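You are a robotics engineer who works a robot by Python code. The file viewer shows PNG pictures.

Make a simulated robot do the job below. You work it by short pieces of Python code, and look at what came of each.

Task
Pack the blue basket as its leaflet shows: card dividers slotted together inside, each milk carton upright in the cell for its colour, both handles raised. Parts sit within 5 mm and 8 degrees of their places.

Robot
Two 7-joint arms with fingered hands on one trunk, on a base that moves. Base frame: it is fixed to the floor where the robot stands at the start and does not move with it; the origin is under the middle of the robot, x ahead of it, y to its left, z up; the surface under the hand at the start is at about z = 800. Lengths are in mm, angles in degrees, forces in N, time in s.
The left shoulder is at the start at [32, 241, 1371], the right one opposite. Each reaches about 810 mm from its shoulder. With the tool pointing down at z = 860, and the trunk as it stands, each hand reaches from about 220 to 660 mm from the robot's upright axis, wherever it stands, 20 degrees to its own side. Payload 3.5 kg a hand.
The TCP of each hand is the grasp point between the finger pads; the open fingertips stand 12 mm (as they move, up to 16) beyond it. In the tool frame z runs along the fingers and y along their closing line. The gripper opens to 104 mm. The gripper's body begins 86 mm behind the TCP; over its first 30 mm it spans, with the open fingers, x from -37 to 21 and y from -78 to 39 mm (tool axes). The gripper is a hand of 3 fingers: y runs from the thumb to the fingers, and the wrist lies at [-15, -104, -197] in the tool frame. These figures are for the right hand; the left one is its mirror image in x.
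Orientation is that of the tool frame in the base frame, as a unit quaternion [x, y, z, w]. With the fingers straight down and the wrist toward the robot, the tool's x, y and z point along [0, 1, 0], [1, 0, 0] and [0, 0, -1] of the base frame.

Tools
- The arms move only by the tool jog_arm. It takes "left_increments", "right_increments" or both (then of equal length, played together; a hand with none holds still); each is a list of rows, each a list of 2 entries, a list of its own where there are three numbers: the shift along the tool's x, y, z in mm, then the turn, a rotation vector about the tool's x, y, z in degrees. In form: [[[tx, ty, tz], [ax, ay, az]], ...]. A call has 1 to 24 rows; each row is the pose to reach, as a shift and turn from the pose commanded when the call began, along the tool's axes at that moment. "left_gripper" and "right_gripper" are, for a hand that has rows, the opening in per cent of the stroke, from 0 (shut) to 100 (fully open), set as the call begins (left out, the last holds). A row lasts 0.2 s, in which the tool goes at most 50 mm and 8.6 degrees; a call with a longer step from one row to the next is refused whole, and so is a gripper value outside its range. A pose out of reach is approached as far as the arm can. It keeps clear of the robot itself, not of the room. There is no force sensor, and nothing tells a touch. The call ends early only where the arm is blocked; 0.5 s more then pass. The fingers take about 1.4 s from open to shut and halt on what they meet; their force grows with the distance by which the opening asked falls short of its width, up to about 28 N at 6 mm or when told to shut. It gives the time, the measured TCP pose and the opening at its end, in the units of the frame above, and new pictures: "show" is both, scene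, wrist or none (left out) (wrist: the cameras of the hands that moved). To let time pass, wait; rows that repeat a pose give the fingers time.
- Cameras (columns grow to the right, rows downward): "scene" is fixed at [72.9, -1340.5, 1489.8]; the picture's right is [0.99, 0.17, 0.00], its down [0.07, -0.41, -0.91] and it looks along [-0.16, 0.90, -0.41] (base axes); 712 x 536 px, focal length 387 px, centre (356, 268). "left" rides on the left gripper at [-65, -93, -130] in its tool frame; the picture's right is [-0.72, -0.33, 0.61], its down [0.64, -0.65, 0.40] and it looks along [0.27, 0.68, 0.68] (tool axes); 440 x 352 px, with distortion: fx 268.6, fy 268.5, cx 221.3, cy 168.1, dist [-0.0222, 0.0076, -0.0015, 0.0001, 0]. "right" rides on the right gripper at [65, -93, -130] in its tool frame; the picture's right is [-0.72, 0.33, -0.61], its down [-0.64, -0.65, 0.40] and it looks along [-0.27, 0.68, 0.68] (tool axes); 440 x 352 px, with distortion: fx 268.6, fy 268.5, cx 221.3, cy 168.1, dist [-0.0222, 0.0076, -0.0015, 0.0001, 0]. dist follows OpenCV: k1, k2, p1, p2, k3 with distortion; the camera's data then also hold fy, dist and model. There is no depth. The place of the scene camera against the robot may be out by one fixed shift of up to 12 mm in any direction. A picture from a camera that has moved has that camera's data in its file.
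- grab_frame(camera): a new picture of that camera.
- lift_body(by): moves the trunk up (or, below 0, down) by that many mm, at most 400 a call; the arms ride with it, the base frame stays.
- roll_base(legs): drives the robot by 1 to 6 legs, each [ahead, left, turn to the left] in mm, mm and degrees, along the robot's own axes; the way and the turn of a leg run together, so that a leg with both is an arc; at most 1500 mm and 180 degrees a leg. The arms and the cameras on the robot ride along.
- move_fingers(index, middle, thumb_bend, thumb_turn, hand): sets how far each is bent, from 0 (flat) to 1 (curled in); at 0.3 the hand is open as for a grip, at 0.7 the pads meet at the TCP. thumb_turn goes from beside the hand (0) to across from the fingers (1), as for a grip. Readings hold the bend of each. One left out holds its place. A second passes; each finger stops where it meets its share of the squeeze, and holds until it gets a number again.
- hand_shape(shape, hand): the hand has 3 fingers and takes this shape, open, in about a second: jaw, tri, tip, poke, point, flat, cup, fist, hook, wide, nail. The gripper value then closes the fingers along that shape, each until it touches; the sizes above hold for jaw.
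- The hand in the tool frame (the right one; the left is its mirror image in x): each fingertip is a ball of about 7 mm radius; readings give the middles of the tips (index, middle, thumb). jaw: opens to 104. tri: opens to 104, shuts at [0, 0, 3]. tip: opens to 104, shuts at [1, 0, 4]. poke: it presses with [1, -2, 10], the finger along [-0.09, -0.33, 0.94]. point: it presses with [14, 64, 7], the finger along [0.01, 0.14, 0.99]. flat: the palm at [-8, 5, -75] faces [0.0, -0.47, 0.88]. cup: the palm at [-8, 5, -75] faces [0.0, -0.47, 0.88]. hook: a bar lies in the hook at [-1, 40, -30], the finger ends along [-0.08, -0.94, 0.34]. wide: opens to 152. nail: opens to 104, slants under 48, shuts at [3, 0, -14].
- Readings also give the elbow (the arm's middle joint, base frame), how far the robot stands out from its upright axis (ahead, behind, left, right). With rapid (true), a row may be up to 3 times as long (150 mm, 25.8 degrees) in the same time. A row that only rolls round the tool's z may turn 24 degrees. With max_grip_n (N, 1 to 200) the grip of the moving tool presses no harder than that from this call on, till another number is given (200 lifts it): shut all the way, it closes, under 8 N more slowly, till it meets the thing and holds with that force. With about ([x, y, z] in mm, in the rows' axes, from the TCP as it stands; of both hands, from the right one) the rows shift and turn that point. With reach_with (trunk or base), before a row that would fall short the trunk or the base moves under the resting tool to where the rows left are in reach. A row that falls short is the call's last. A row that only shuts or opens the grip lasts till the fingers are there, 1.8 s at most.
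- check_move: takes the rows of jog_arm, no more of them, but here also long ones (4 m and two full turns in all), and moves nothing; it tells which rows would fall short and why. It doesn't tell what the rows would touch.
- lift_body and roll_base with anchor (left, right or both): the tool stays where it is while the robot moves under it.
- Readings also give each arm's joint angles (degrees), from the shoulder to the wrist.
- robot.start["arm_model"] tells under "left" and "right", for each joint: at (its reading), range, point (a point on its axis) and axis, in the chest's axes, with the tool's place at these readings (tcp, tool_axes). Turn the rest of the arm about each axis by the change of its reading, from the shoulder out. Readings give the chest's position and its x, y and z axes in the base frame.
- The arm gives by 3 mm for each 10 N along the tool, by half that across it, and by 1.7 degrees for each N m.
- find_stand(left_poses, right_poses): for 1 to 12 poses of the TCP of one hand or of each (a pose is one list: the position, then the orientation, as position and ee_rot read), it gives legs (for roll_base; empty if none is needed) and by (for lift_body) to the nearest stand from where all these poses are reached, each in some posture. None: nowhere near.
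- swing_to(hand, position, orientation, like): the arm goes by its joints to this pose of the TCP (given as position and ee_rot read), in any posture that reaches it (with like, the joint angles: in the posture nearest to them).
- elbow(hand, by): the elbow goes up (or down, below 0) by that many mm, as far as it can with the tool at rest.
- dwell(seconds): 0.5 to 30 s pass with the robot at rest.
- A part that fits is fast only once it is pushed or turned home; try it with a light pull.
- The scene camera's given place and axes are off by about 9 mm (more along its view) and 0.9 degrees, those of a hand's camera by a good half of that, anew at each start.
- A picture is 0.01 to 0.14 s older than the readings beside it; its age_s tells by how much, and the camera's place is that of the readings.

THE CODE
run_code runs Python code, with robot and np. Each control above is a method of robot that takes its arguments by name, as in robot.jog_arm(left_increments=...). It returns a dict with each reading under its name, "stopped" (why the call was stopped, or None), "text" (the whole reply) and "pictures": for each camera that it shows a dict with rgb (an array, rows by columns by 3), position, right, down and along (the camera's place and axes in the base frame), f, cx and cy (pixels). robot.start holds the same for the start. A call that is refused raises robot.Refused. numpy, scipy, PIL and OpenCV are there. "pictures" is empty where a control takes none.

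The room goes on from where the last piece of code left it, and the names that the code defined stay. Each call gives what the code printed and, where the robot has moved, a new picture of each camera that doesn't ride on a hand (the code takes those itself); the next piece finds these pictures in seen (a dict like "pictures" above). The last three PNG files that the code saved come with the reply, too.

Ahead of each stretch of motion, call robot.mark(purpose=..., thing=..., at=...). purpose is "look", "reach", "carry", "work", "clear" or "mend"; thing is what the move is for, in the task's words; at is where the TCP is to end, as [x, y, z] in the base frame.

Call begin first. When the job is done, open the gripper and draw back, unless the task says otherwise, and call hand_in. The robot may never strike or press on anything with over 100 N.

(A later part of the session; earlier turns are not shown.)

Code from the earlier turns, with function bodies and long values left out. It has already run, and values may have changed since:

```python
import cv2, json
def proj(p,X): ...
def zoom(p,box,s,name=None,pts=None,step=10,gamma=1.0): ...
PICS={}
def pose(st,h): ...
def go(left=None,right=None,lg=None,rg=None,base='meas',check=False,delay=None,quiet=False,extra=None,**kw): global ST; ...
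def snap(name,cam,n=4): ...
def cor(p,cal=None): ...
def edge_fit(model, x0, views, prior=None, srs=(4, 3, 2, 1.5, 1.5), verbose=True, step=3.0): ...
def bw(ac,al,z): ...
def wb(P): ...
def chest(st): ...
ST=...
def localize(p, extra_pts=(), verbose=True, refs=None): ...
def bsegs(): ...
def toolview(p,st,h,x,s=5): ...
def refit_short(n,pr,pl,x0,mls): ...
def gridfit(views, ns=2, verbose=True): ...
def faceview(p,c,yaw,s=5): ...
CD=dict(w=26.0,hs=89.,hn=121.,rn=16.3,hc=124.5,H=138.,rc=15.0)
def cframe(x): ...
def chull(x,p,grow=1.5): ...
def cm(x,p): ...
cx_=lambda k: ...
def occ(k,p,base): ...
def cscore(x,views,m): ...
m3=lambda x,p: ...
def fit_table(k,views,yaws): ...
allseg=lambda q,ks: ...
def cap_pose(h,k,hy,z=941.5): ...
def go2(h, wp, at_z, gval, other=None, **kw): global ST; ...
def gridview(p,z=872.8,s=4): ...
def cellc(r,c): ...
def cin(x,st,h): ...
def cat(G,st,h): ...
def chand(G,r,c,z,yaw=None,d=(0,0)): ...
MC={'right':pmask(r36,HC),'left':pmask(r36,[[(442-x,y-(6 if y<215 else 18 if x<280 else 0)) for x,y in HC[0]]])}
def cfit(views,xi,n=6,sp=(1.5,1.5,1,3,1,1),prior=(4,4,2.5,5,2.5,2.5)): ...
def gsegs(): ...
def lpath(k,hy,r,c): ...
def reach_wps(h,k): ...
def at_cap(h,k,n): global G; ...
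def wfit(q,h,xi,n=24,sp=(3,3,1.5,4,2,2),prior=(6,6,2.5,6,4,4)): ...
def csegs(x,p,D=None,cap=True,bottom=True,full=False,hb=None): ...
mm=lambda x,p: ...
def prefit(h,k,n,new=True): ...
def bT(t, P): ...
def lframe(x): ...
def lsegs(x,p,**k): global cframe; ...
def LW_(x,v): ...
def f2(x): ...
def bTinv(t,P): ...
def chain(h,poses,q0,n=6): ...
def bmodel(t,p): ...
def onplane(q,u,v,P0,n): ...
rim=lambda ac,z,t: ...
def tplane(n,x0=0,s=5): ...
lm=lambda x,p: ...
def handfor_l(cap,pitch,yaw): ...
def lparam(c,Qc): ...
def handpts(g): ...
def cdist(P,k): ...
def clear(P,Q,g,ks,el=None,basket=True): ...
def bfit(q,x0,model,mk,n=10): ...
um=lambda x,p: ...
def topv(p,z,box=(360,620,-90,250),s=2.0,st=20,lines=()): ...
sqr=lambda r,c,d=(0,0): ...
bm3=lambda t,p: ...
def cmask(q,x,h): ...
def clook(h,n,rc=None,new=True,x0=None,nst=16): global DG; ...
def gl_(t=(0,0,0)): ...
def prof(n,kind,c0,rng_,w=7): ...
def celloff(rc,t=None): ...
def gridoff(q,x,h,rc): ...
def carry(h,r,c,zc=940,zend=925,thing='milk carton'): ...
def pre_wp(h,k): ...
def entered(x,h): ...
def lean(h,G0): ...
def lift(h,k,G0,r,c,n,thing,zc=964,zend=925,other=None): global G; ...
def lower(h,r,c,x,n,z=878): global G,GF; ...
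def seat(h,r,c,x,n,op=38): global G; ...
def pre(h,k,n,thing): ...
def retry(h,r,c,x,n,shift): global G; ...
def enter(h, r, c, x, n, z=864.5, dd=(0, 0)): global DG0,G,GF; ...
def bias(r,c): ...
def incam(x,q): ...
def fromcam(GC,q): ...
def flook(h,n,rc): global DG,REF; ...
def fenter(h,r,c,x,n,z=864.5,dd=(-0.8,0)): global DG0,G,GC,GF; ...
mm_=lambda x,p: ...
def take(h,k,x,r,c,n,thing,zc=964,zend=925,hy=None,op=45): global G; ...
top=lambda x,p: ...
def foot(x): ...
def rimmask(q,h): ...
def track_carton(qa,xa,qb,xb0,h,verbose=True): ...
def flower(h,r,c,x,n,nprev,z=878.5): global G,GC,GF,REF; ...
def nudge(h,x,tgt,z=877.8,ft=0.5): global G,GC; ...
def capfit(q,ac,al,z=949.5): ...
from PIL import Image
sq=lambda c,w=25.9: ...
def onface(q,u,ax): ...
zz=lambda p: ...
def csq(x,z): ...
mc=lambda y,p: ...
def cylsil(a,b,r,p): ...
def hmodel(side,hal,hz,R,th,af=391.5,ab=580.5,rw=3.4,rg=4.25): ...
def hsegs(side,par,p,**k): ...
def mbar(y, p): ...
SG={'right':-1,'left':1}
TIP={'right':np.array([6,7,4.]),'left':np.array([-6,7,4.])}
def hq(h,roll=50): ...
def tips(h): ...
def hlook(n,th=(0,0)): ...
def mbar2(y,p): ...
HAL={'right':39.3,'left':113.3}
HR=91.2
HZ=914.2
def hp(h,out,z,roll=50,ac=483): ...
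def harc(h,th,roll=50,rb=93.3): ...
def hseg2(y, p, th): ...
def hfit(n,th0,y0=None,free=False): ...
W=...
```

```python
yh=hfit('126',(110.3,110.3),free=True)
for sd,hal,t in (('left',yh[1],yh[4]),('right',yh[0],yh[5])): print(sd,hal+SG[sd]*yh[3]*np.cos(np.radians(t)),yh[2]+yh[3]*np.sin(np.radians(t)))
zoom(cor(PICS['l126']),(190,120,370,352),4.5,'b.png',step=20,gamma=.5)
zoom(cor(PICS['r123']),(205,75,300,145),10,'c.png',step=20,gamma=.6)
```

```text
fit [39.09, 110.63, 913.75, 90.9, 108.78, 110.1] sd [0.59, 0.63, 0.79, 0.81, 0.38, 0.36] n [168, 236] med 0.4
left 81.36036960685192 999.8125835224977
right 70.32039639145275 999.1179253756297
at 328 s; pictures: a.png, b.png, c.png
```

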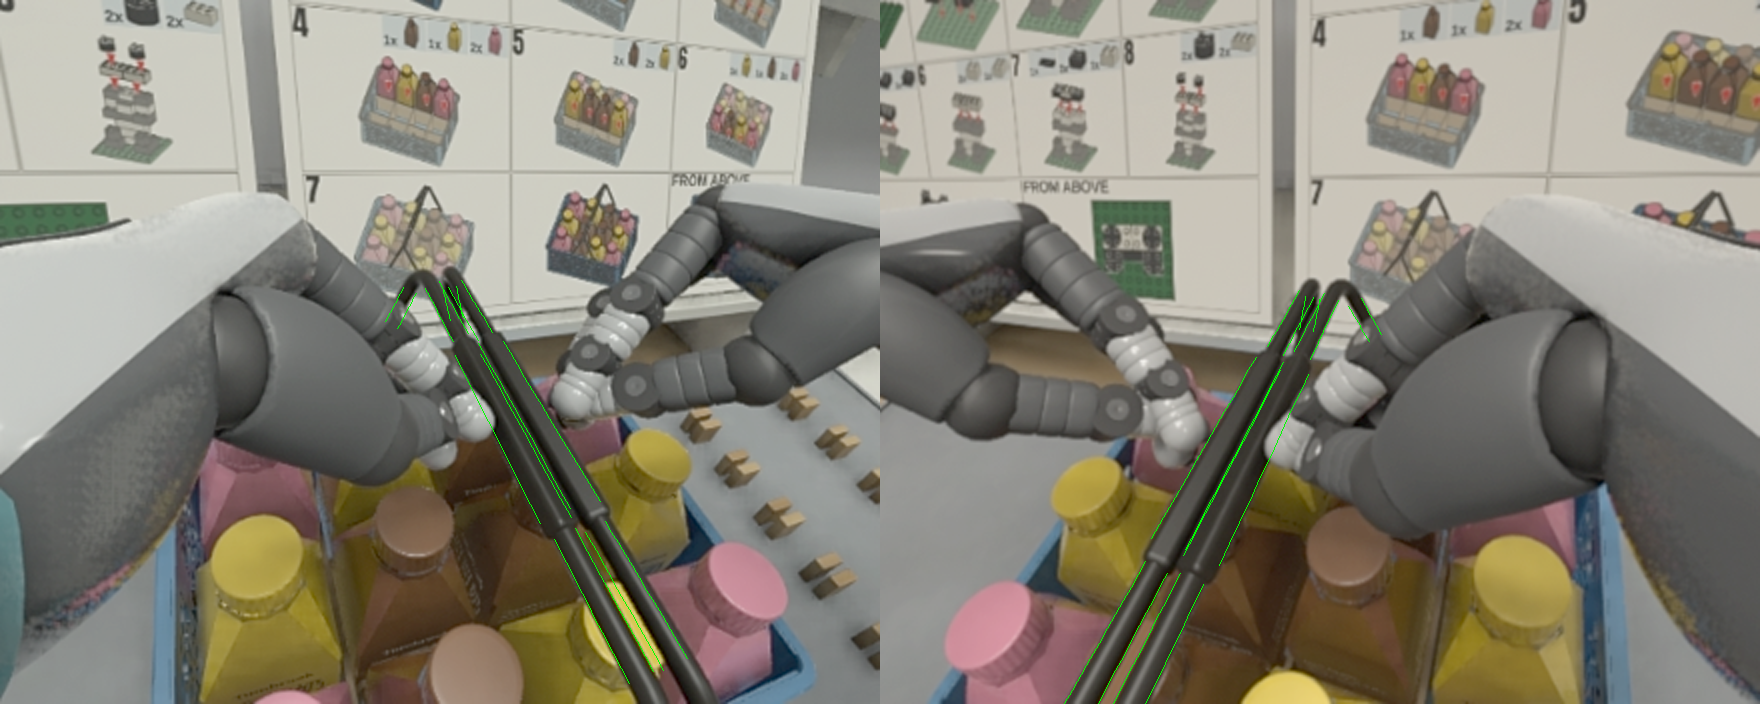

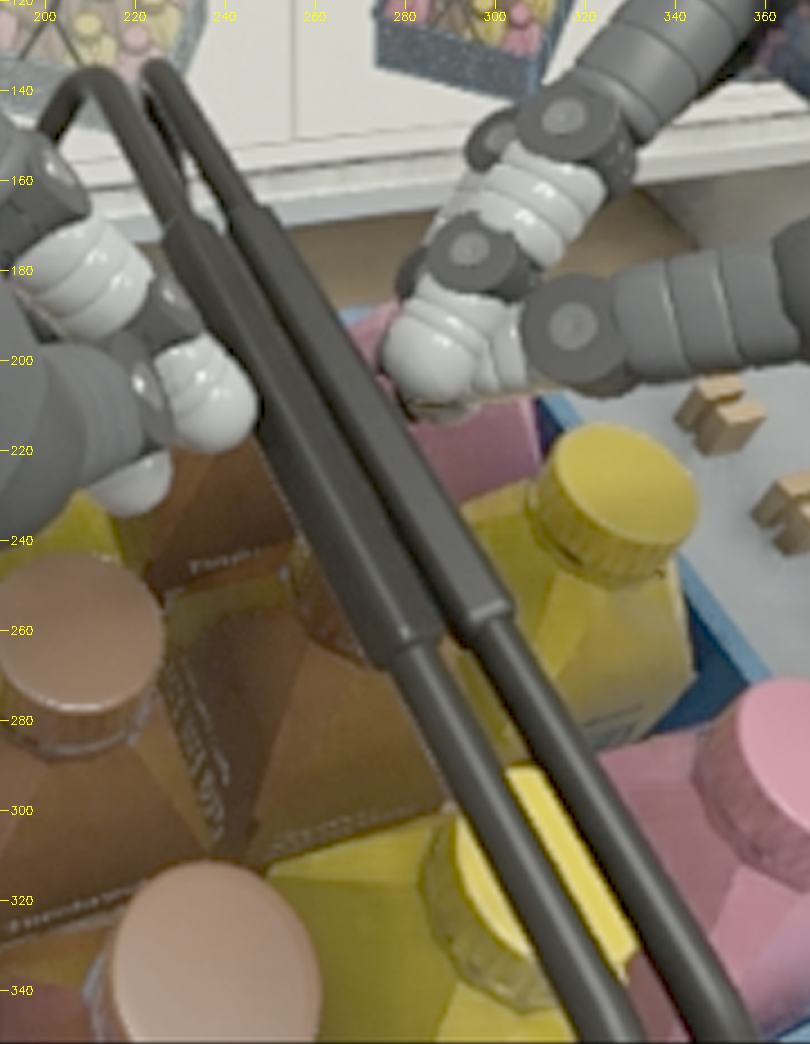

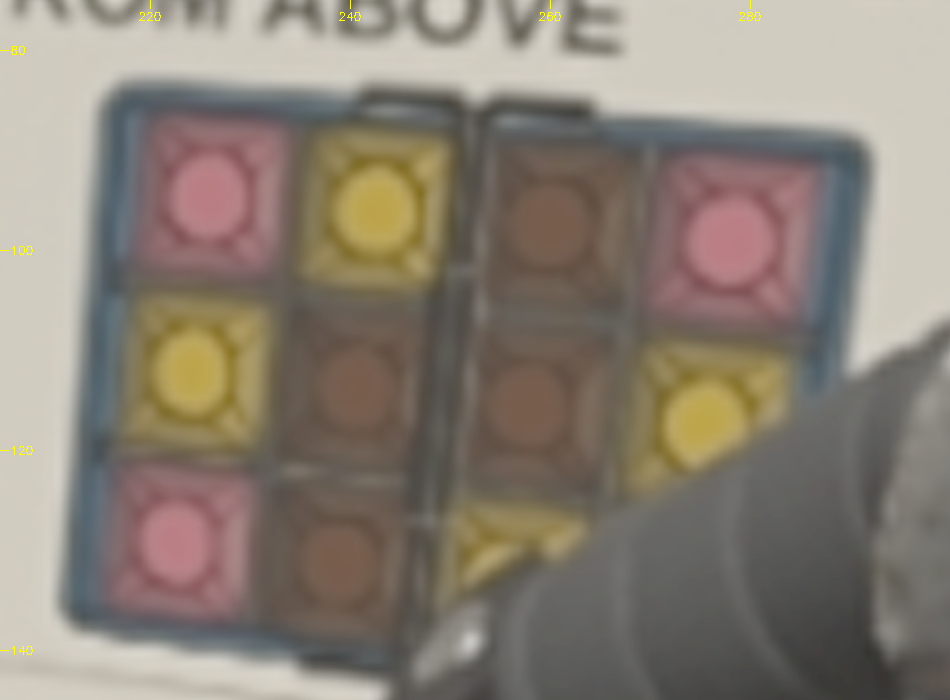

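```python
ch=chest(ST); FIN={}
for h in ('left','right'):
    P,Q=pose(ST,h); q=cor(PICS[h[0]+'126'])
    Qf=hq(h,35); Pf=bw(415,76.3+SG[h]*150,1075); FIN[h]=[(P+bw(-2,SG[h]*35,14),Q,30),(Pf,Qf)]
    Rr=Qf*Q.inv(); q2=dict(q); q2['position']=Pf+Rr.apply(q['position']-P)
    for k in ('right','down','along'): q2[k]=Rr.apply(q[k])
    print(h,proj(q2,np.array([bw(a,l,z) for a in (390,580) for l in (-52,204) for z in (914,)]+[bw(390,76,1000),bw(580,76,1000)])).round().tolist())
    chain(h,[('now',P,Q),('a',*FIN[h][0][:2]),('b',Pf,Qf)],ST[h+'_joint angles'])
r=go(left=FIN['left'],right=FIN['right'],check=True,v=36,acc=18)
```

```text
left [[460.0, 230.0], [268.0, 314.0], [356.0, 139.0], [212.0, 187.0], [401.0, 228.0], [293.0, 117.0]]
now [ 71.  44. -93. 102.  46. -19.  90.] err 0.0 margin 41.6 j 4 elbow [ 141.  482. 1196.]
a [ 71.  49. -90. 104.  61. -18.  75.] err 0.0 margin 40.3 j 4 elbow [ 119.  499. 1205.]
b [ 75.  69. -81. 124.  69. -38.  64.] err 0.0 margin 20.3 j 4 elbow [  30.  540. 1251.]
right [[171.0, 326.0], [-31.0, 238.0], [229.0, 190.0], [80.0, 142.0], [29.0, 238.0], [145.0, 119.0]]
now [ 36.  33. -53. 112.  22. -48.  92.] err 0.0 margin 31.6 j 4 elbow [ 295. -318. 1075.]
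a [ 35.  39. -51. 117.  27. -48.  90.] err 0.0 margin 27.0 j 4 elbow [ 291. -350. 1089.]
b [ 40.  58. -47. 142.  37. -68.  92.] err 0.0 margin 1.9 j 4 elbow [ 286. -426. 1161.]
6 rows: every row is in reach
left fingertips at the last pose, as now bent (base frame): [[385.0, 271.0, 1075.0], [384.0, 284.0, 1065.0], [391.0, 279.0, 1075.0]]
right fingertips at the last pose, as now bent (base frame): [[419.0, -15.0, 1075.0], [425.0, -27.0, 1066.0], [422.0, -23.0, 1073.0]]
at 328 s; pictures: scene
```

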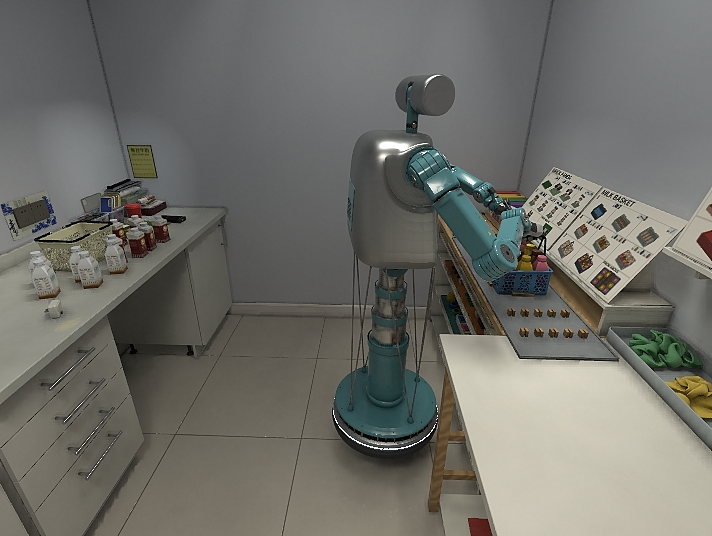

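```python
FIN['right'][1]=(bw(440,76.3-160,1065),hq('right',35)); FIN['left'][1]=(bw(425,76.3+160,1065),hq('left',35))
robot.mark(purpose='clear',thing='handles',at=FIN['left'][1][0].tolist())
go(left=FIN['left'],right=FIN['right'],lg=100,rg=100,v=32,acc=18)
for h in ('left','right'): localize(snap(h[0]+'127',h))
yh=hfit('127',(110,110),free=True)
for sd,hal,t in (('left',yh[1],yh[4]),('right',yh[0],yh[5])): print(sd,hal+SG[sd]*yh[3]*np.cos(np.radians(t)),yh[2]+yh[3]*np.sin(np.radians(t)))
zoom(cor(snap('s127','scene')),(455,205,575,305),9,'b.png',step=20,gamma=.7)
```

```text
7 rows, clock 329.4
left [ 392.2  286.3 1064. ] ypr [  5.5  -4.  -34.9] gap 98.8 j [ 100.   68. -113.  120.   70.  -26.   66.] elb [  44.  543. 1293.] dcmd [-1.4  2.2 -0.3]
right [ 447.7  -28.3 1065.9] ypr [ 6.   3.9 34.6] gap 98.2 j [ 42.  60. -48. 137.  39. -63.  89.] elb [ 286. -430. 1167.] dcmd [ 1.1 -2.   1.9]
loc l127 139 [-1.88, 0.8, -0.14, -0.04, -0.12, 0.02] med 0.13
loc r127 89 [0.64, 0.27, -1.12, -0.01, -0.01, 0.06] med 0.06
fit [34.31, 117.66, 916.23, 91.41, 113.57, 112.31] sd [0.61, 0.59, 0.98, 1.05, 0.29, 0.31] n [213, 225] med 0.22
left 81.10202474478196 1000.0093259785002
right 69.02280175064381 1000.7923711668643
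at 329 s; pictures: scene, a.png, b.png
```

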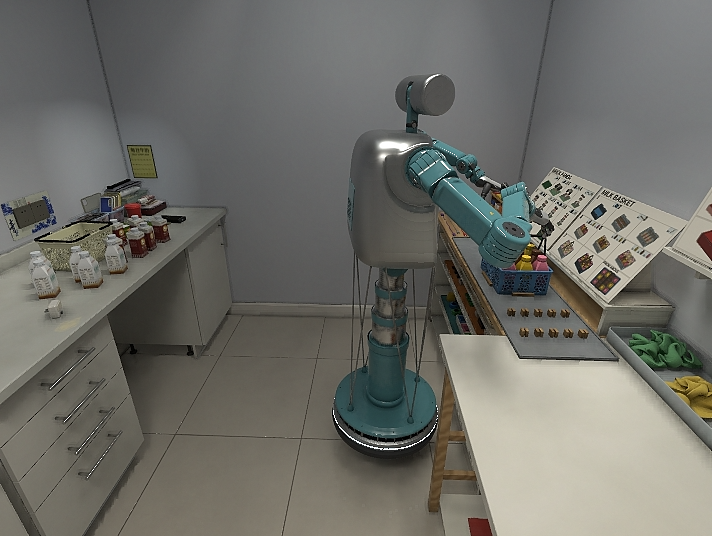

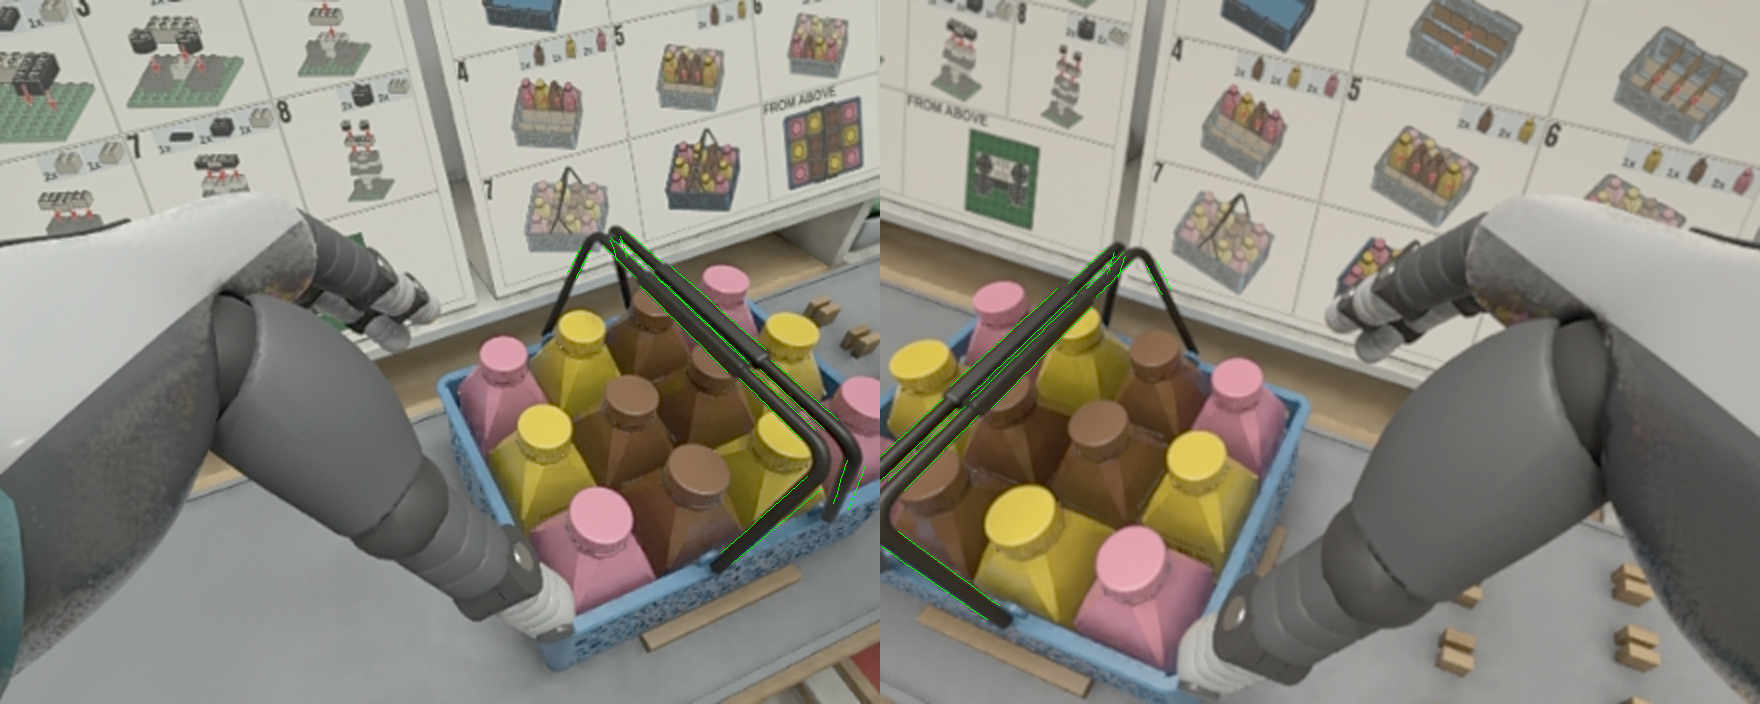

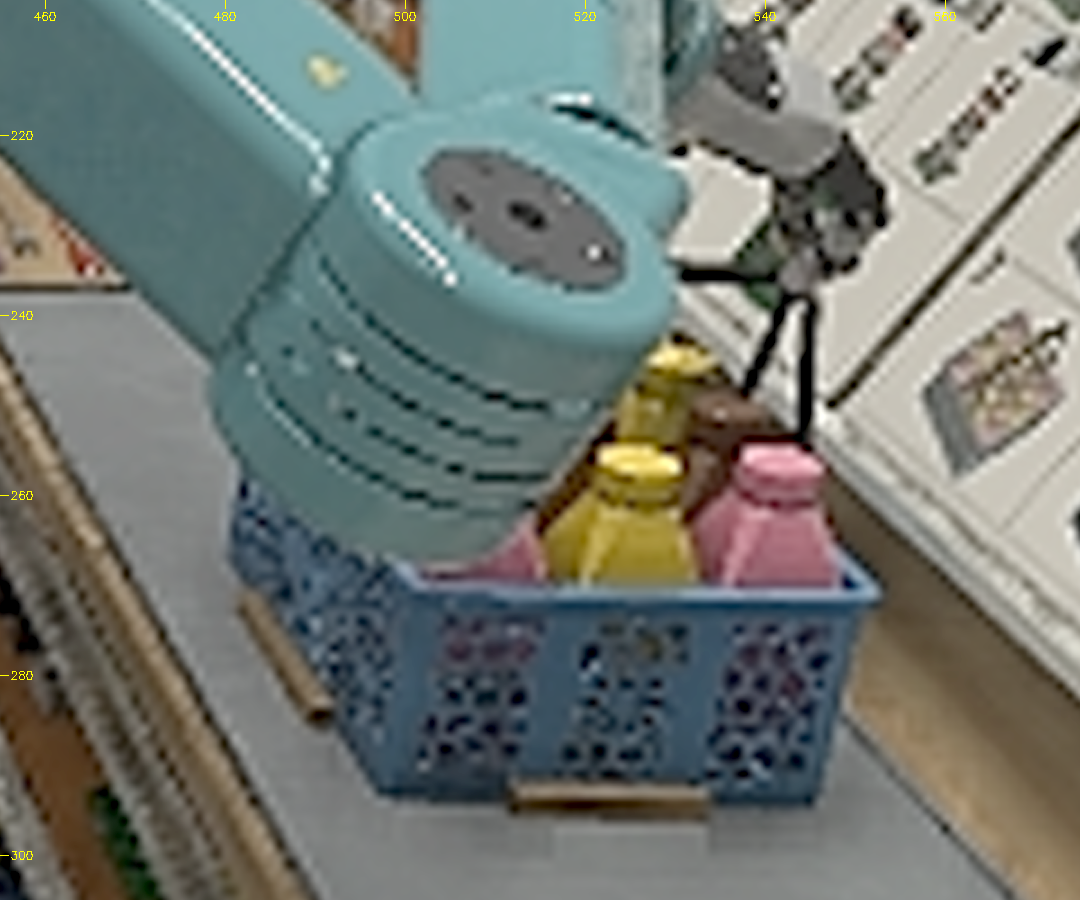

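```python
th=np.radians(np.arange(0,361,20))
def mcap(y,p):
    P=[np.array([y[0]+CD['rc']*np.cos(t),y[1]+CD['rc']*np.sin(t),y[2]]) for t in th]; return [(P[i],P[i+1]) for i in range(len(P)-1)]
V=[(cor(PICS[n]),MC['left' if n[0]=='l' else 'right']) for n in ('l127','r127','l125','r125')]
segs=[]; RES={}
for r_ in range(3):
    for c_ in range(4):
        nom=np.array([484.6+58.5*(1-r_),76.0+58.5*(1.5-c_)]); nom[0]+=0; 
        vs=[(q,m) for q,m in V if 10<proj(q,bw(*nom,949.5))[0][0]<430 and 10<proj(q,bw(*nom,949.5))[0][1]<342]
        y=edge_fit(mcap,bw(*nom,949.5),vs,prior=[4,4,4],srs=(5,3,2,1.5,1),verbose=False,step=1); RES[(r_,c_)]=y; segs+=mcap(y,None)
        print((r_,c_),len(vs),wb(y),'off',(wb(y)[:2]-nom).round(1))
for (q,_),bx,f in ((V[0],(200,100,440,345),'a.png'),(V[1],(0,100,240,345),'b.png')):
    zoom(q,bx,4,f,step=20,gamma=.6,pts=[np.array(s) for s in segs])
```

```text
(0, 0) 4 [546.5 163.5 950.2] off [ 3.4 -0.2]
(0, 1) 4 [546.6 105.2 950.4] off [ 3.5 -0.1]
(0, 2) 4 [546.1  47.1 950.5] off [3.  0.3]
(0, 3) 4 [544.9 -10.6 950.6] off [1.8 1.1]
(1, 0) 3 [484.7 165.5 950.4] off [0.1 1.8]
(1, 1) 4 [484.1 107.5 950.3] off [-0.5  2.3]
(1, 2) 4 [485.2  45.3 950.6] off [ 0.6 -1.4]
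(1, 3) 3 [487.2 -14.  950.8] off [ 2.6 -2.3]
(2, 0) 2 [425.3 165.2 951.2] off [-0.8  1.4]
(2, 1) 3 [428.  104.5 950.8] off [ 1.9 -0.8]
(2, 2) 2 [426.1  47.3 950.5] off [-0.   0.6]
(2, 3) 2 [427.2 -12.2 950.8] off [ 1.1 -0.5]
at 329 s; pictures: a.png, b.png
```

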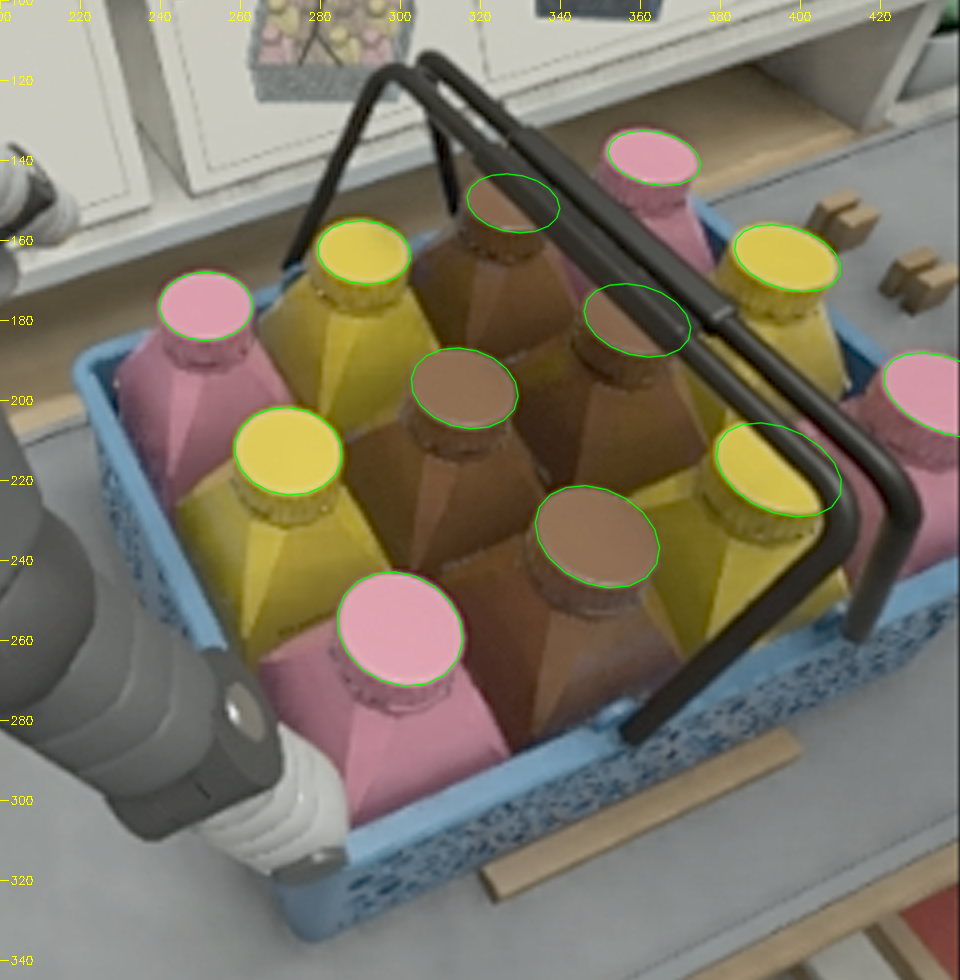

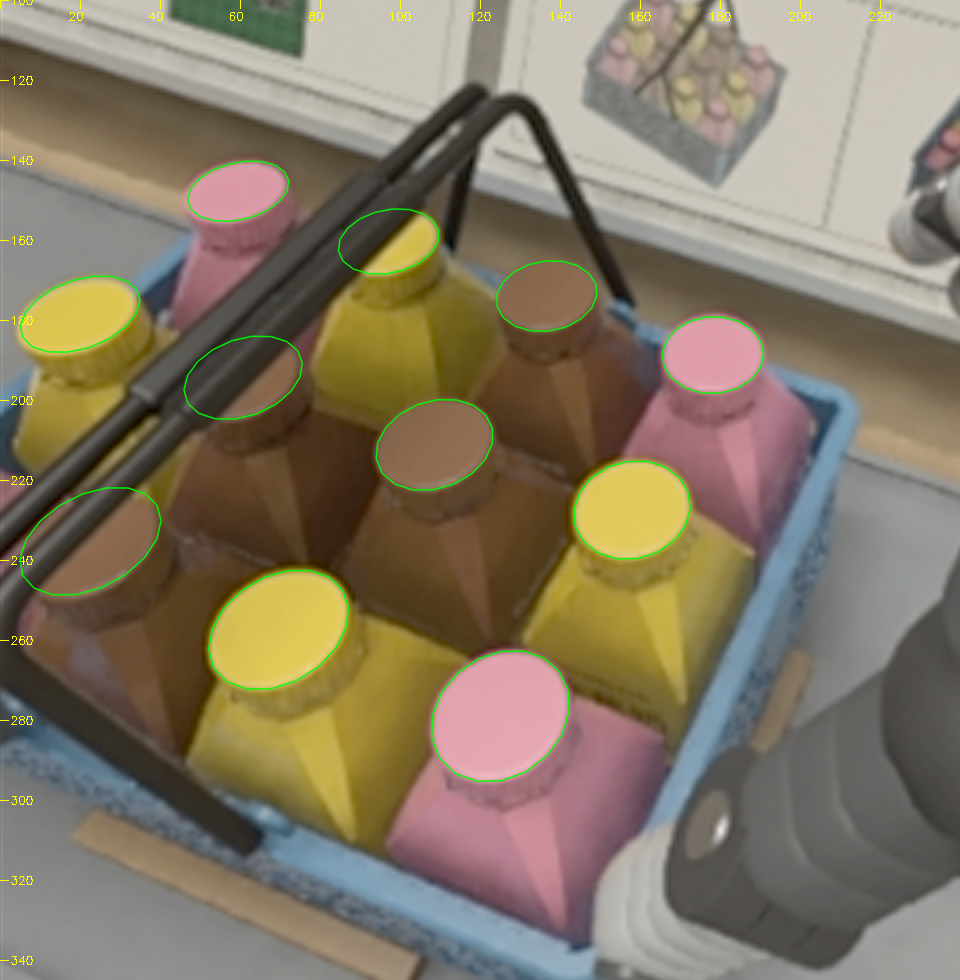

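```python
a=PICS['s0']['rgb'].astype(np.uint8); b=PICS['s127']['rgb'].astype(np.uint8)
cr=lambda im:cv2.resize(im[150:430,420:712],None,fx=3,fy=3,interpolation=cv2.INTER_CUBIC)
Image.fromarray(np.hstack([cr(a),cr(b)])).save('a.png')
d=cv2.GaussianBlur(np.abs(a.astype(float)-b).max(2),(0,0),1); Image.fromarray(cv2.resize(np.clip(d*4,0,255).astype(np.uint8),None,fx=1.6,fy=1.6)).save('b.png')
```

```text
at 329 s; pictures: a.png, b.png
```

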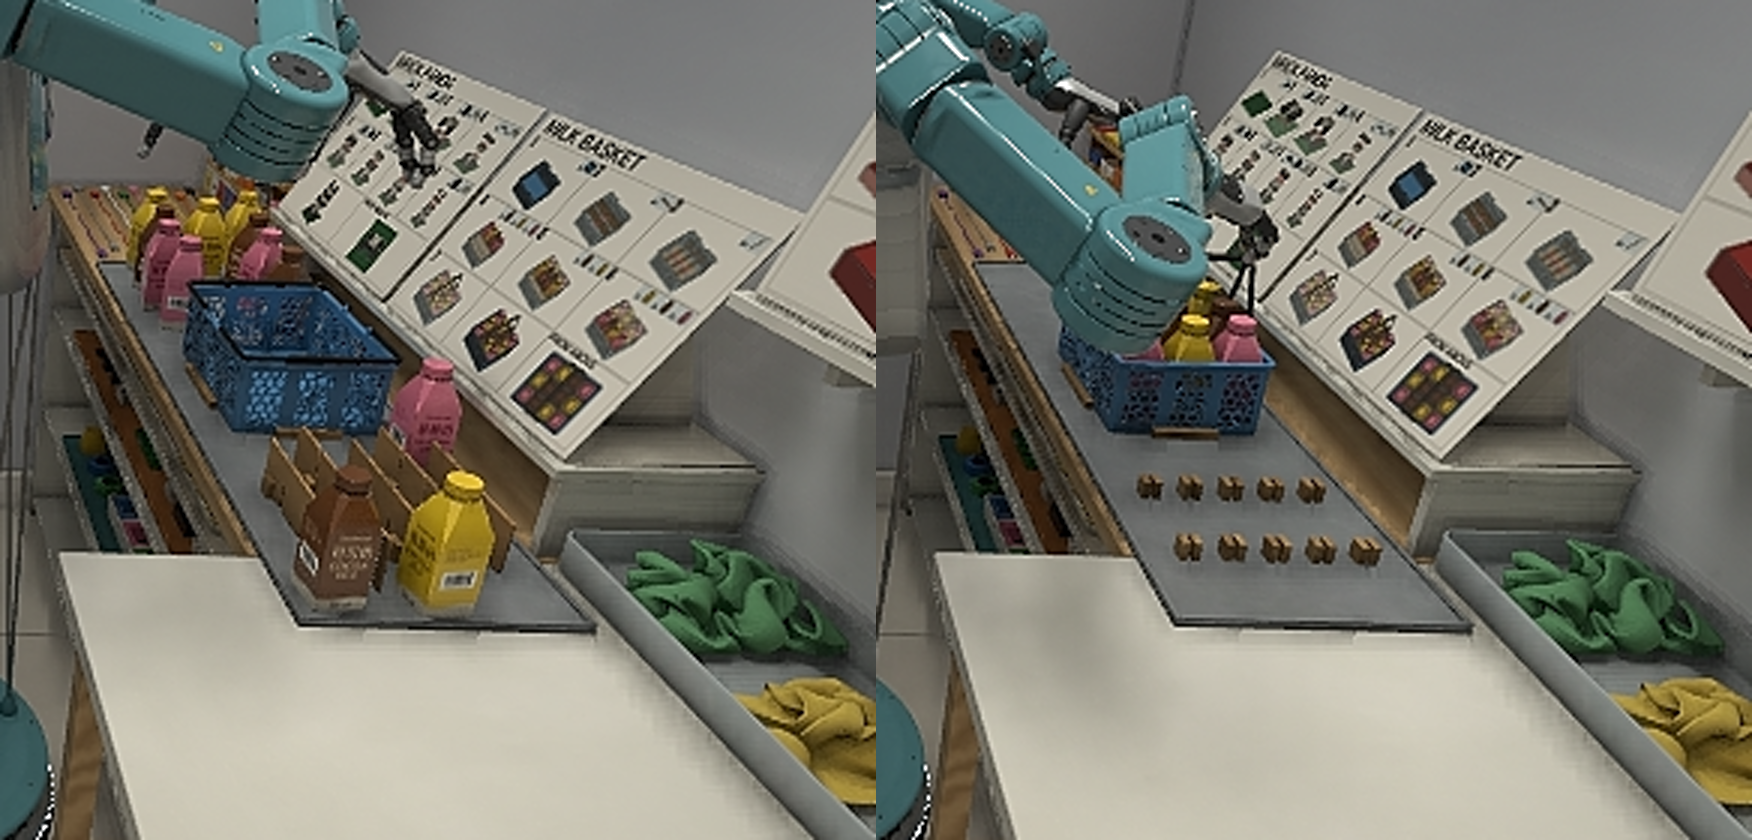

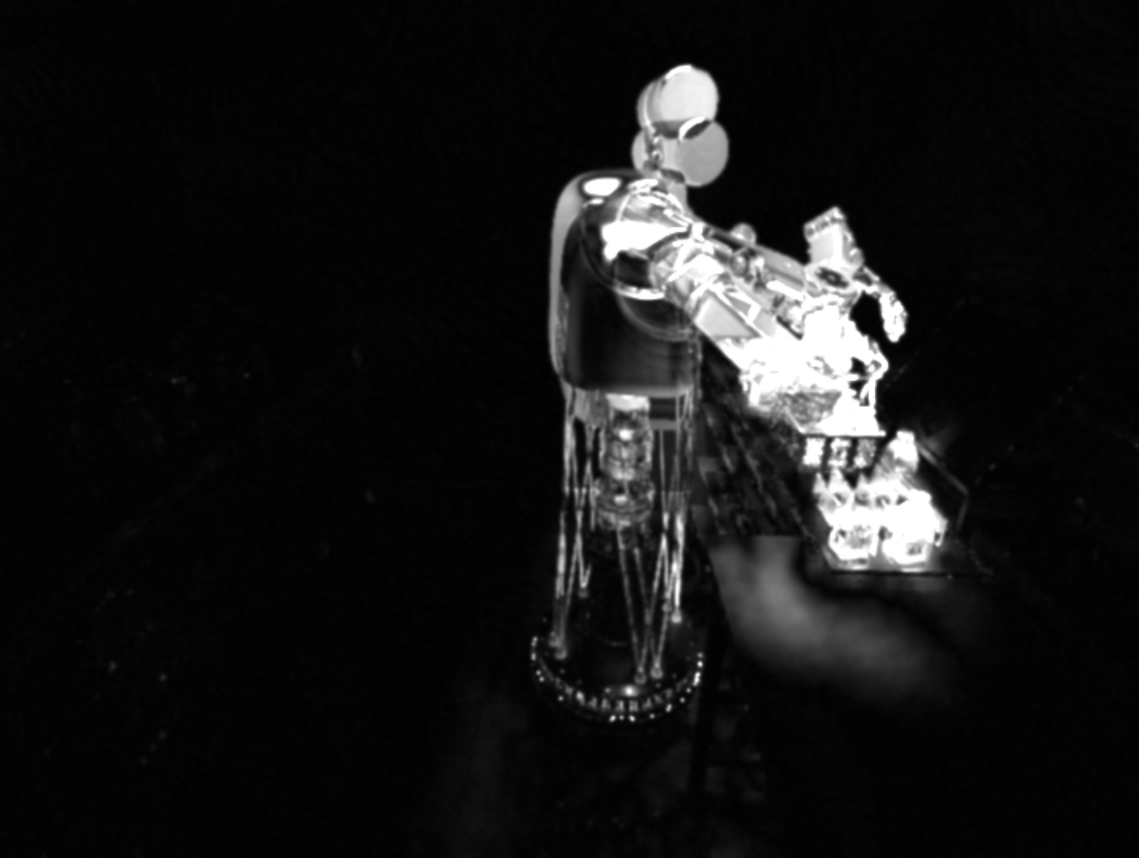

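Request:
hand_in()

```text
Handed in.
```

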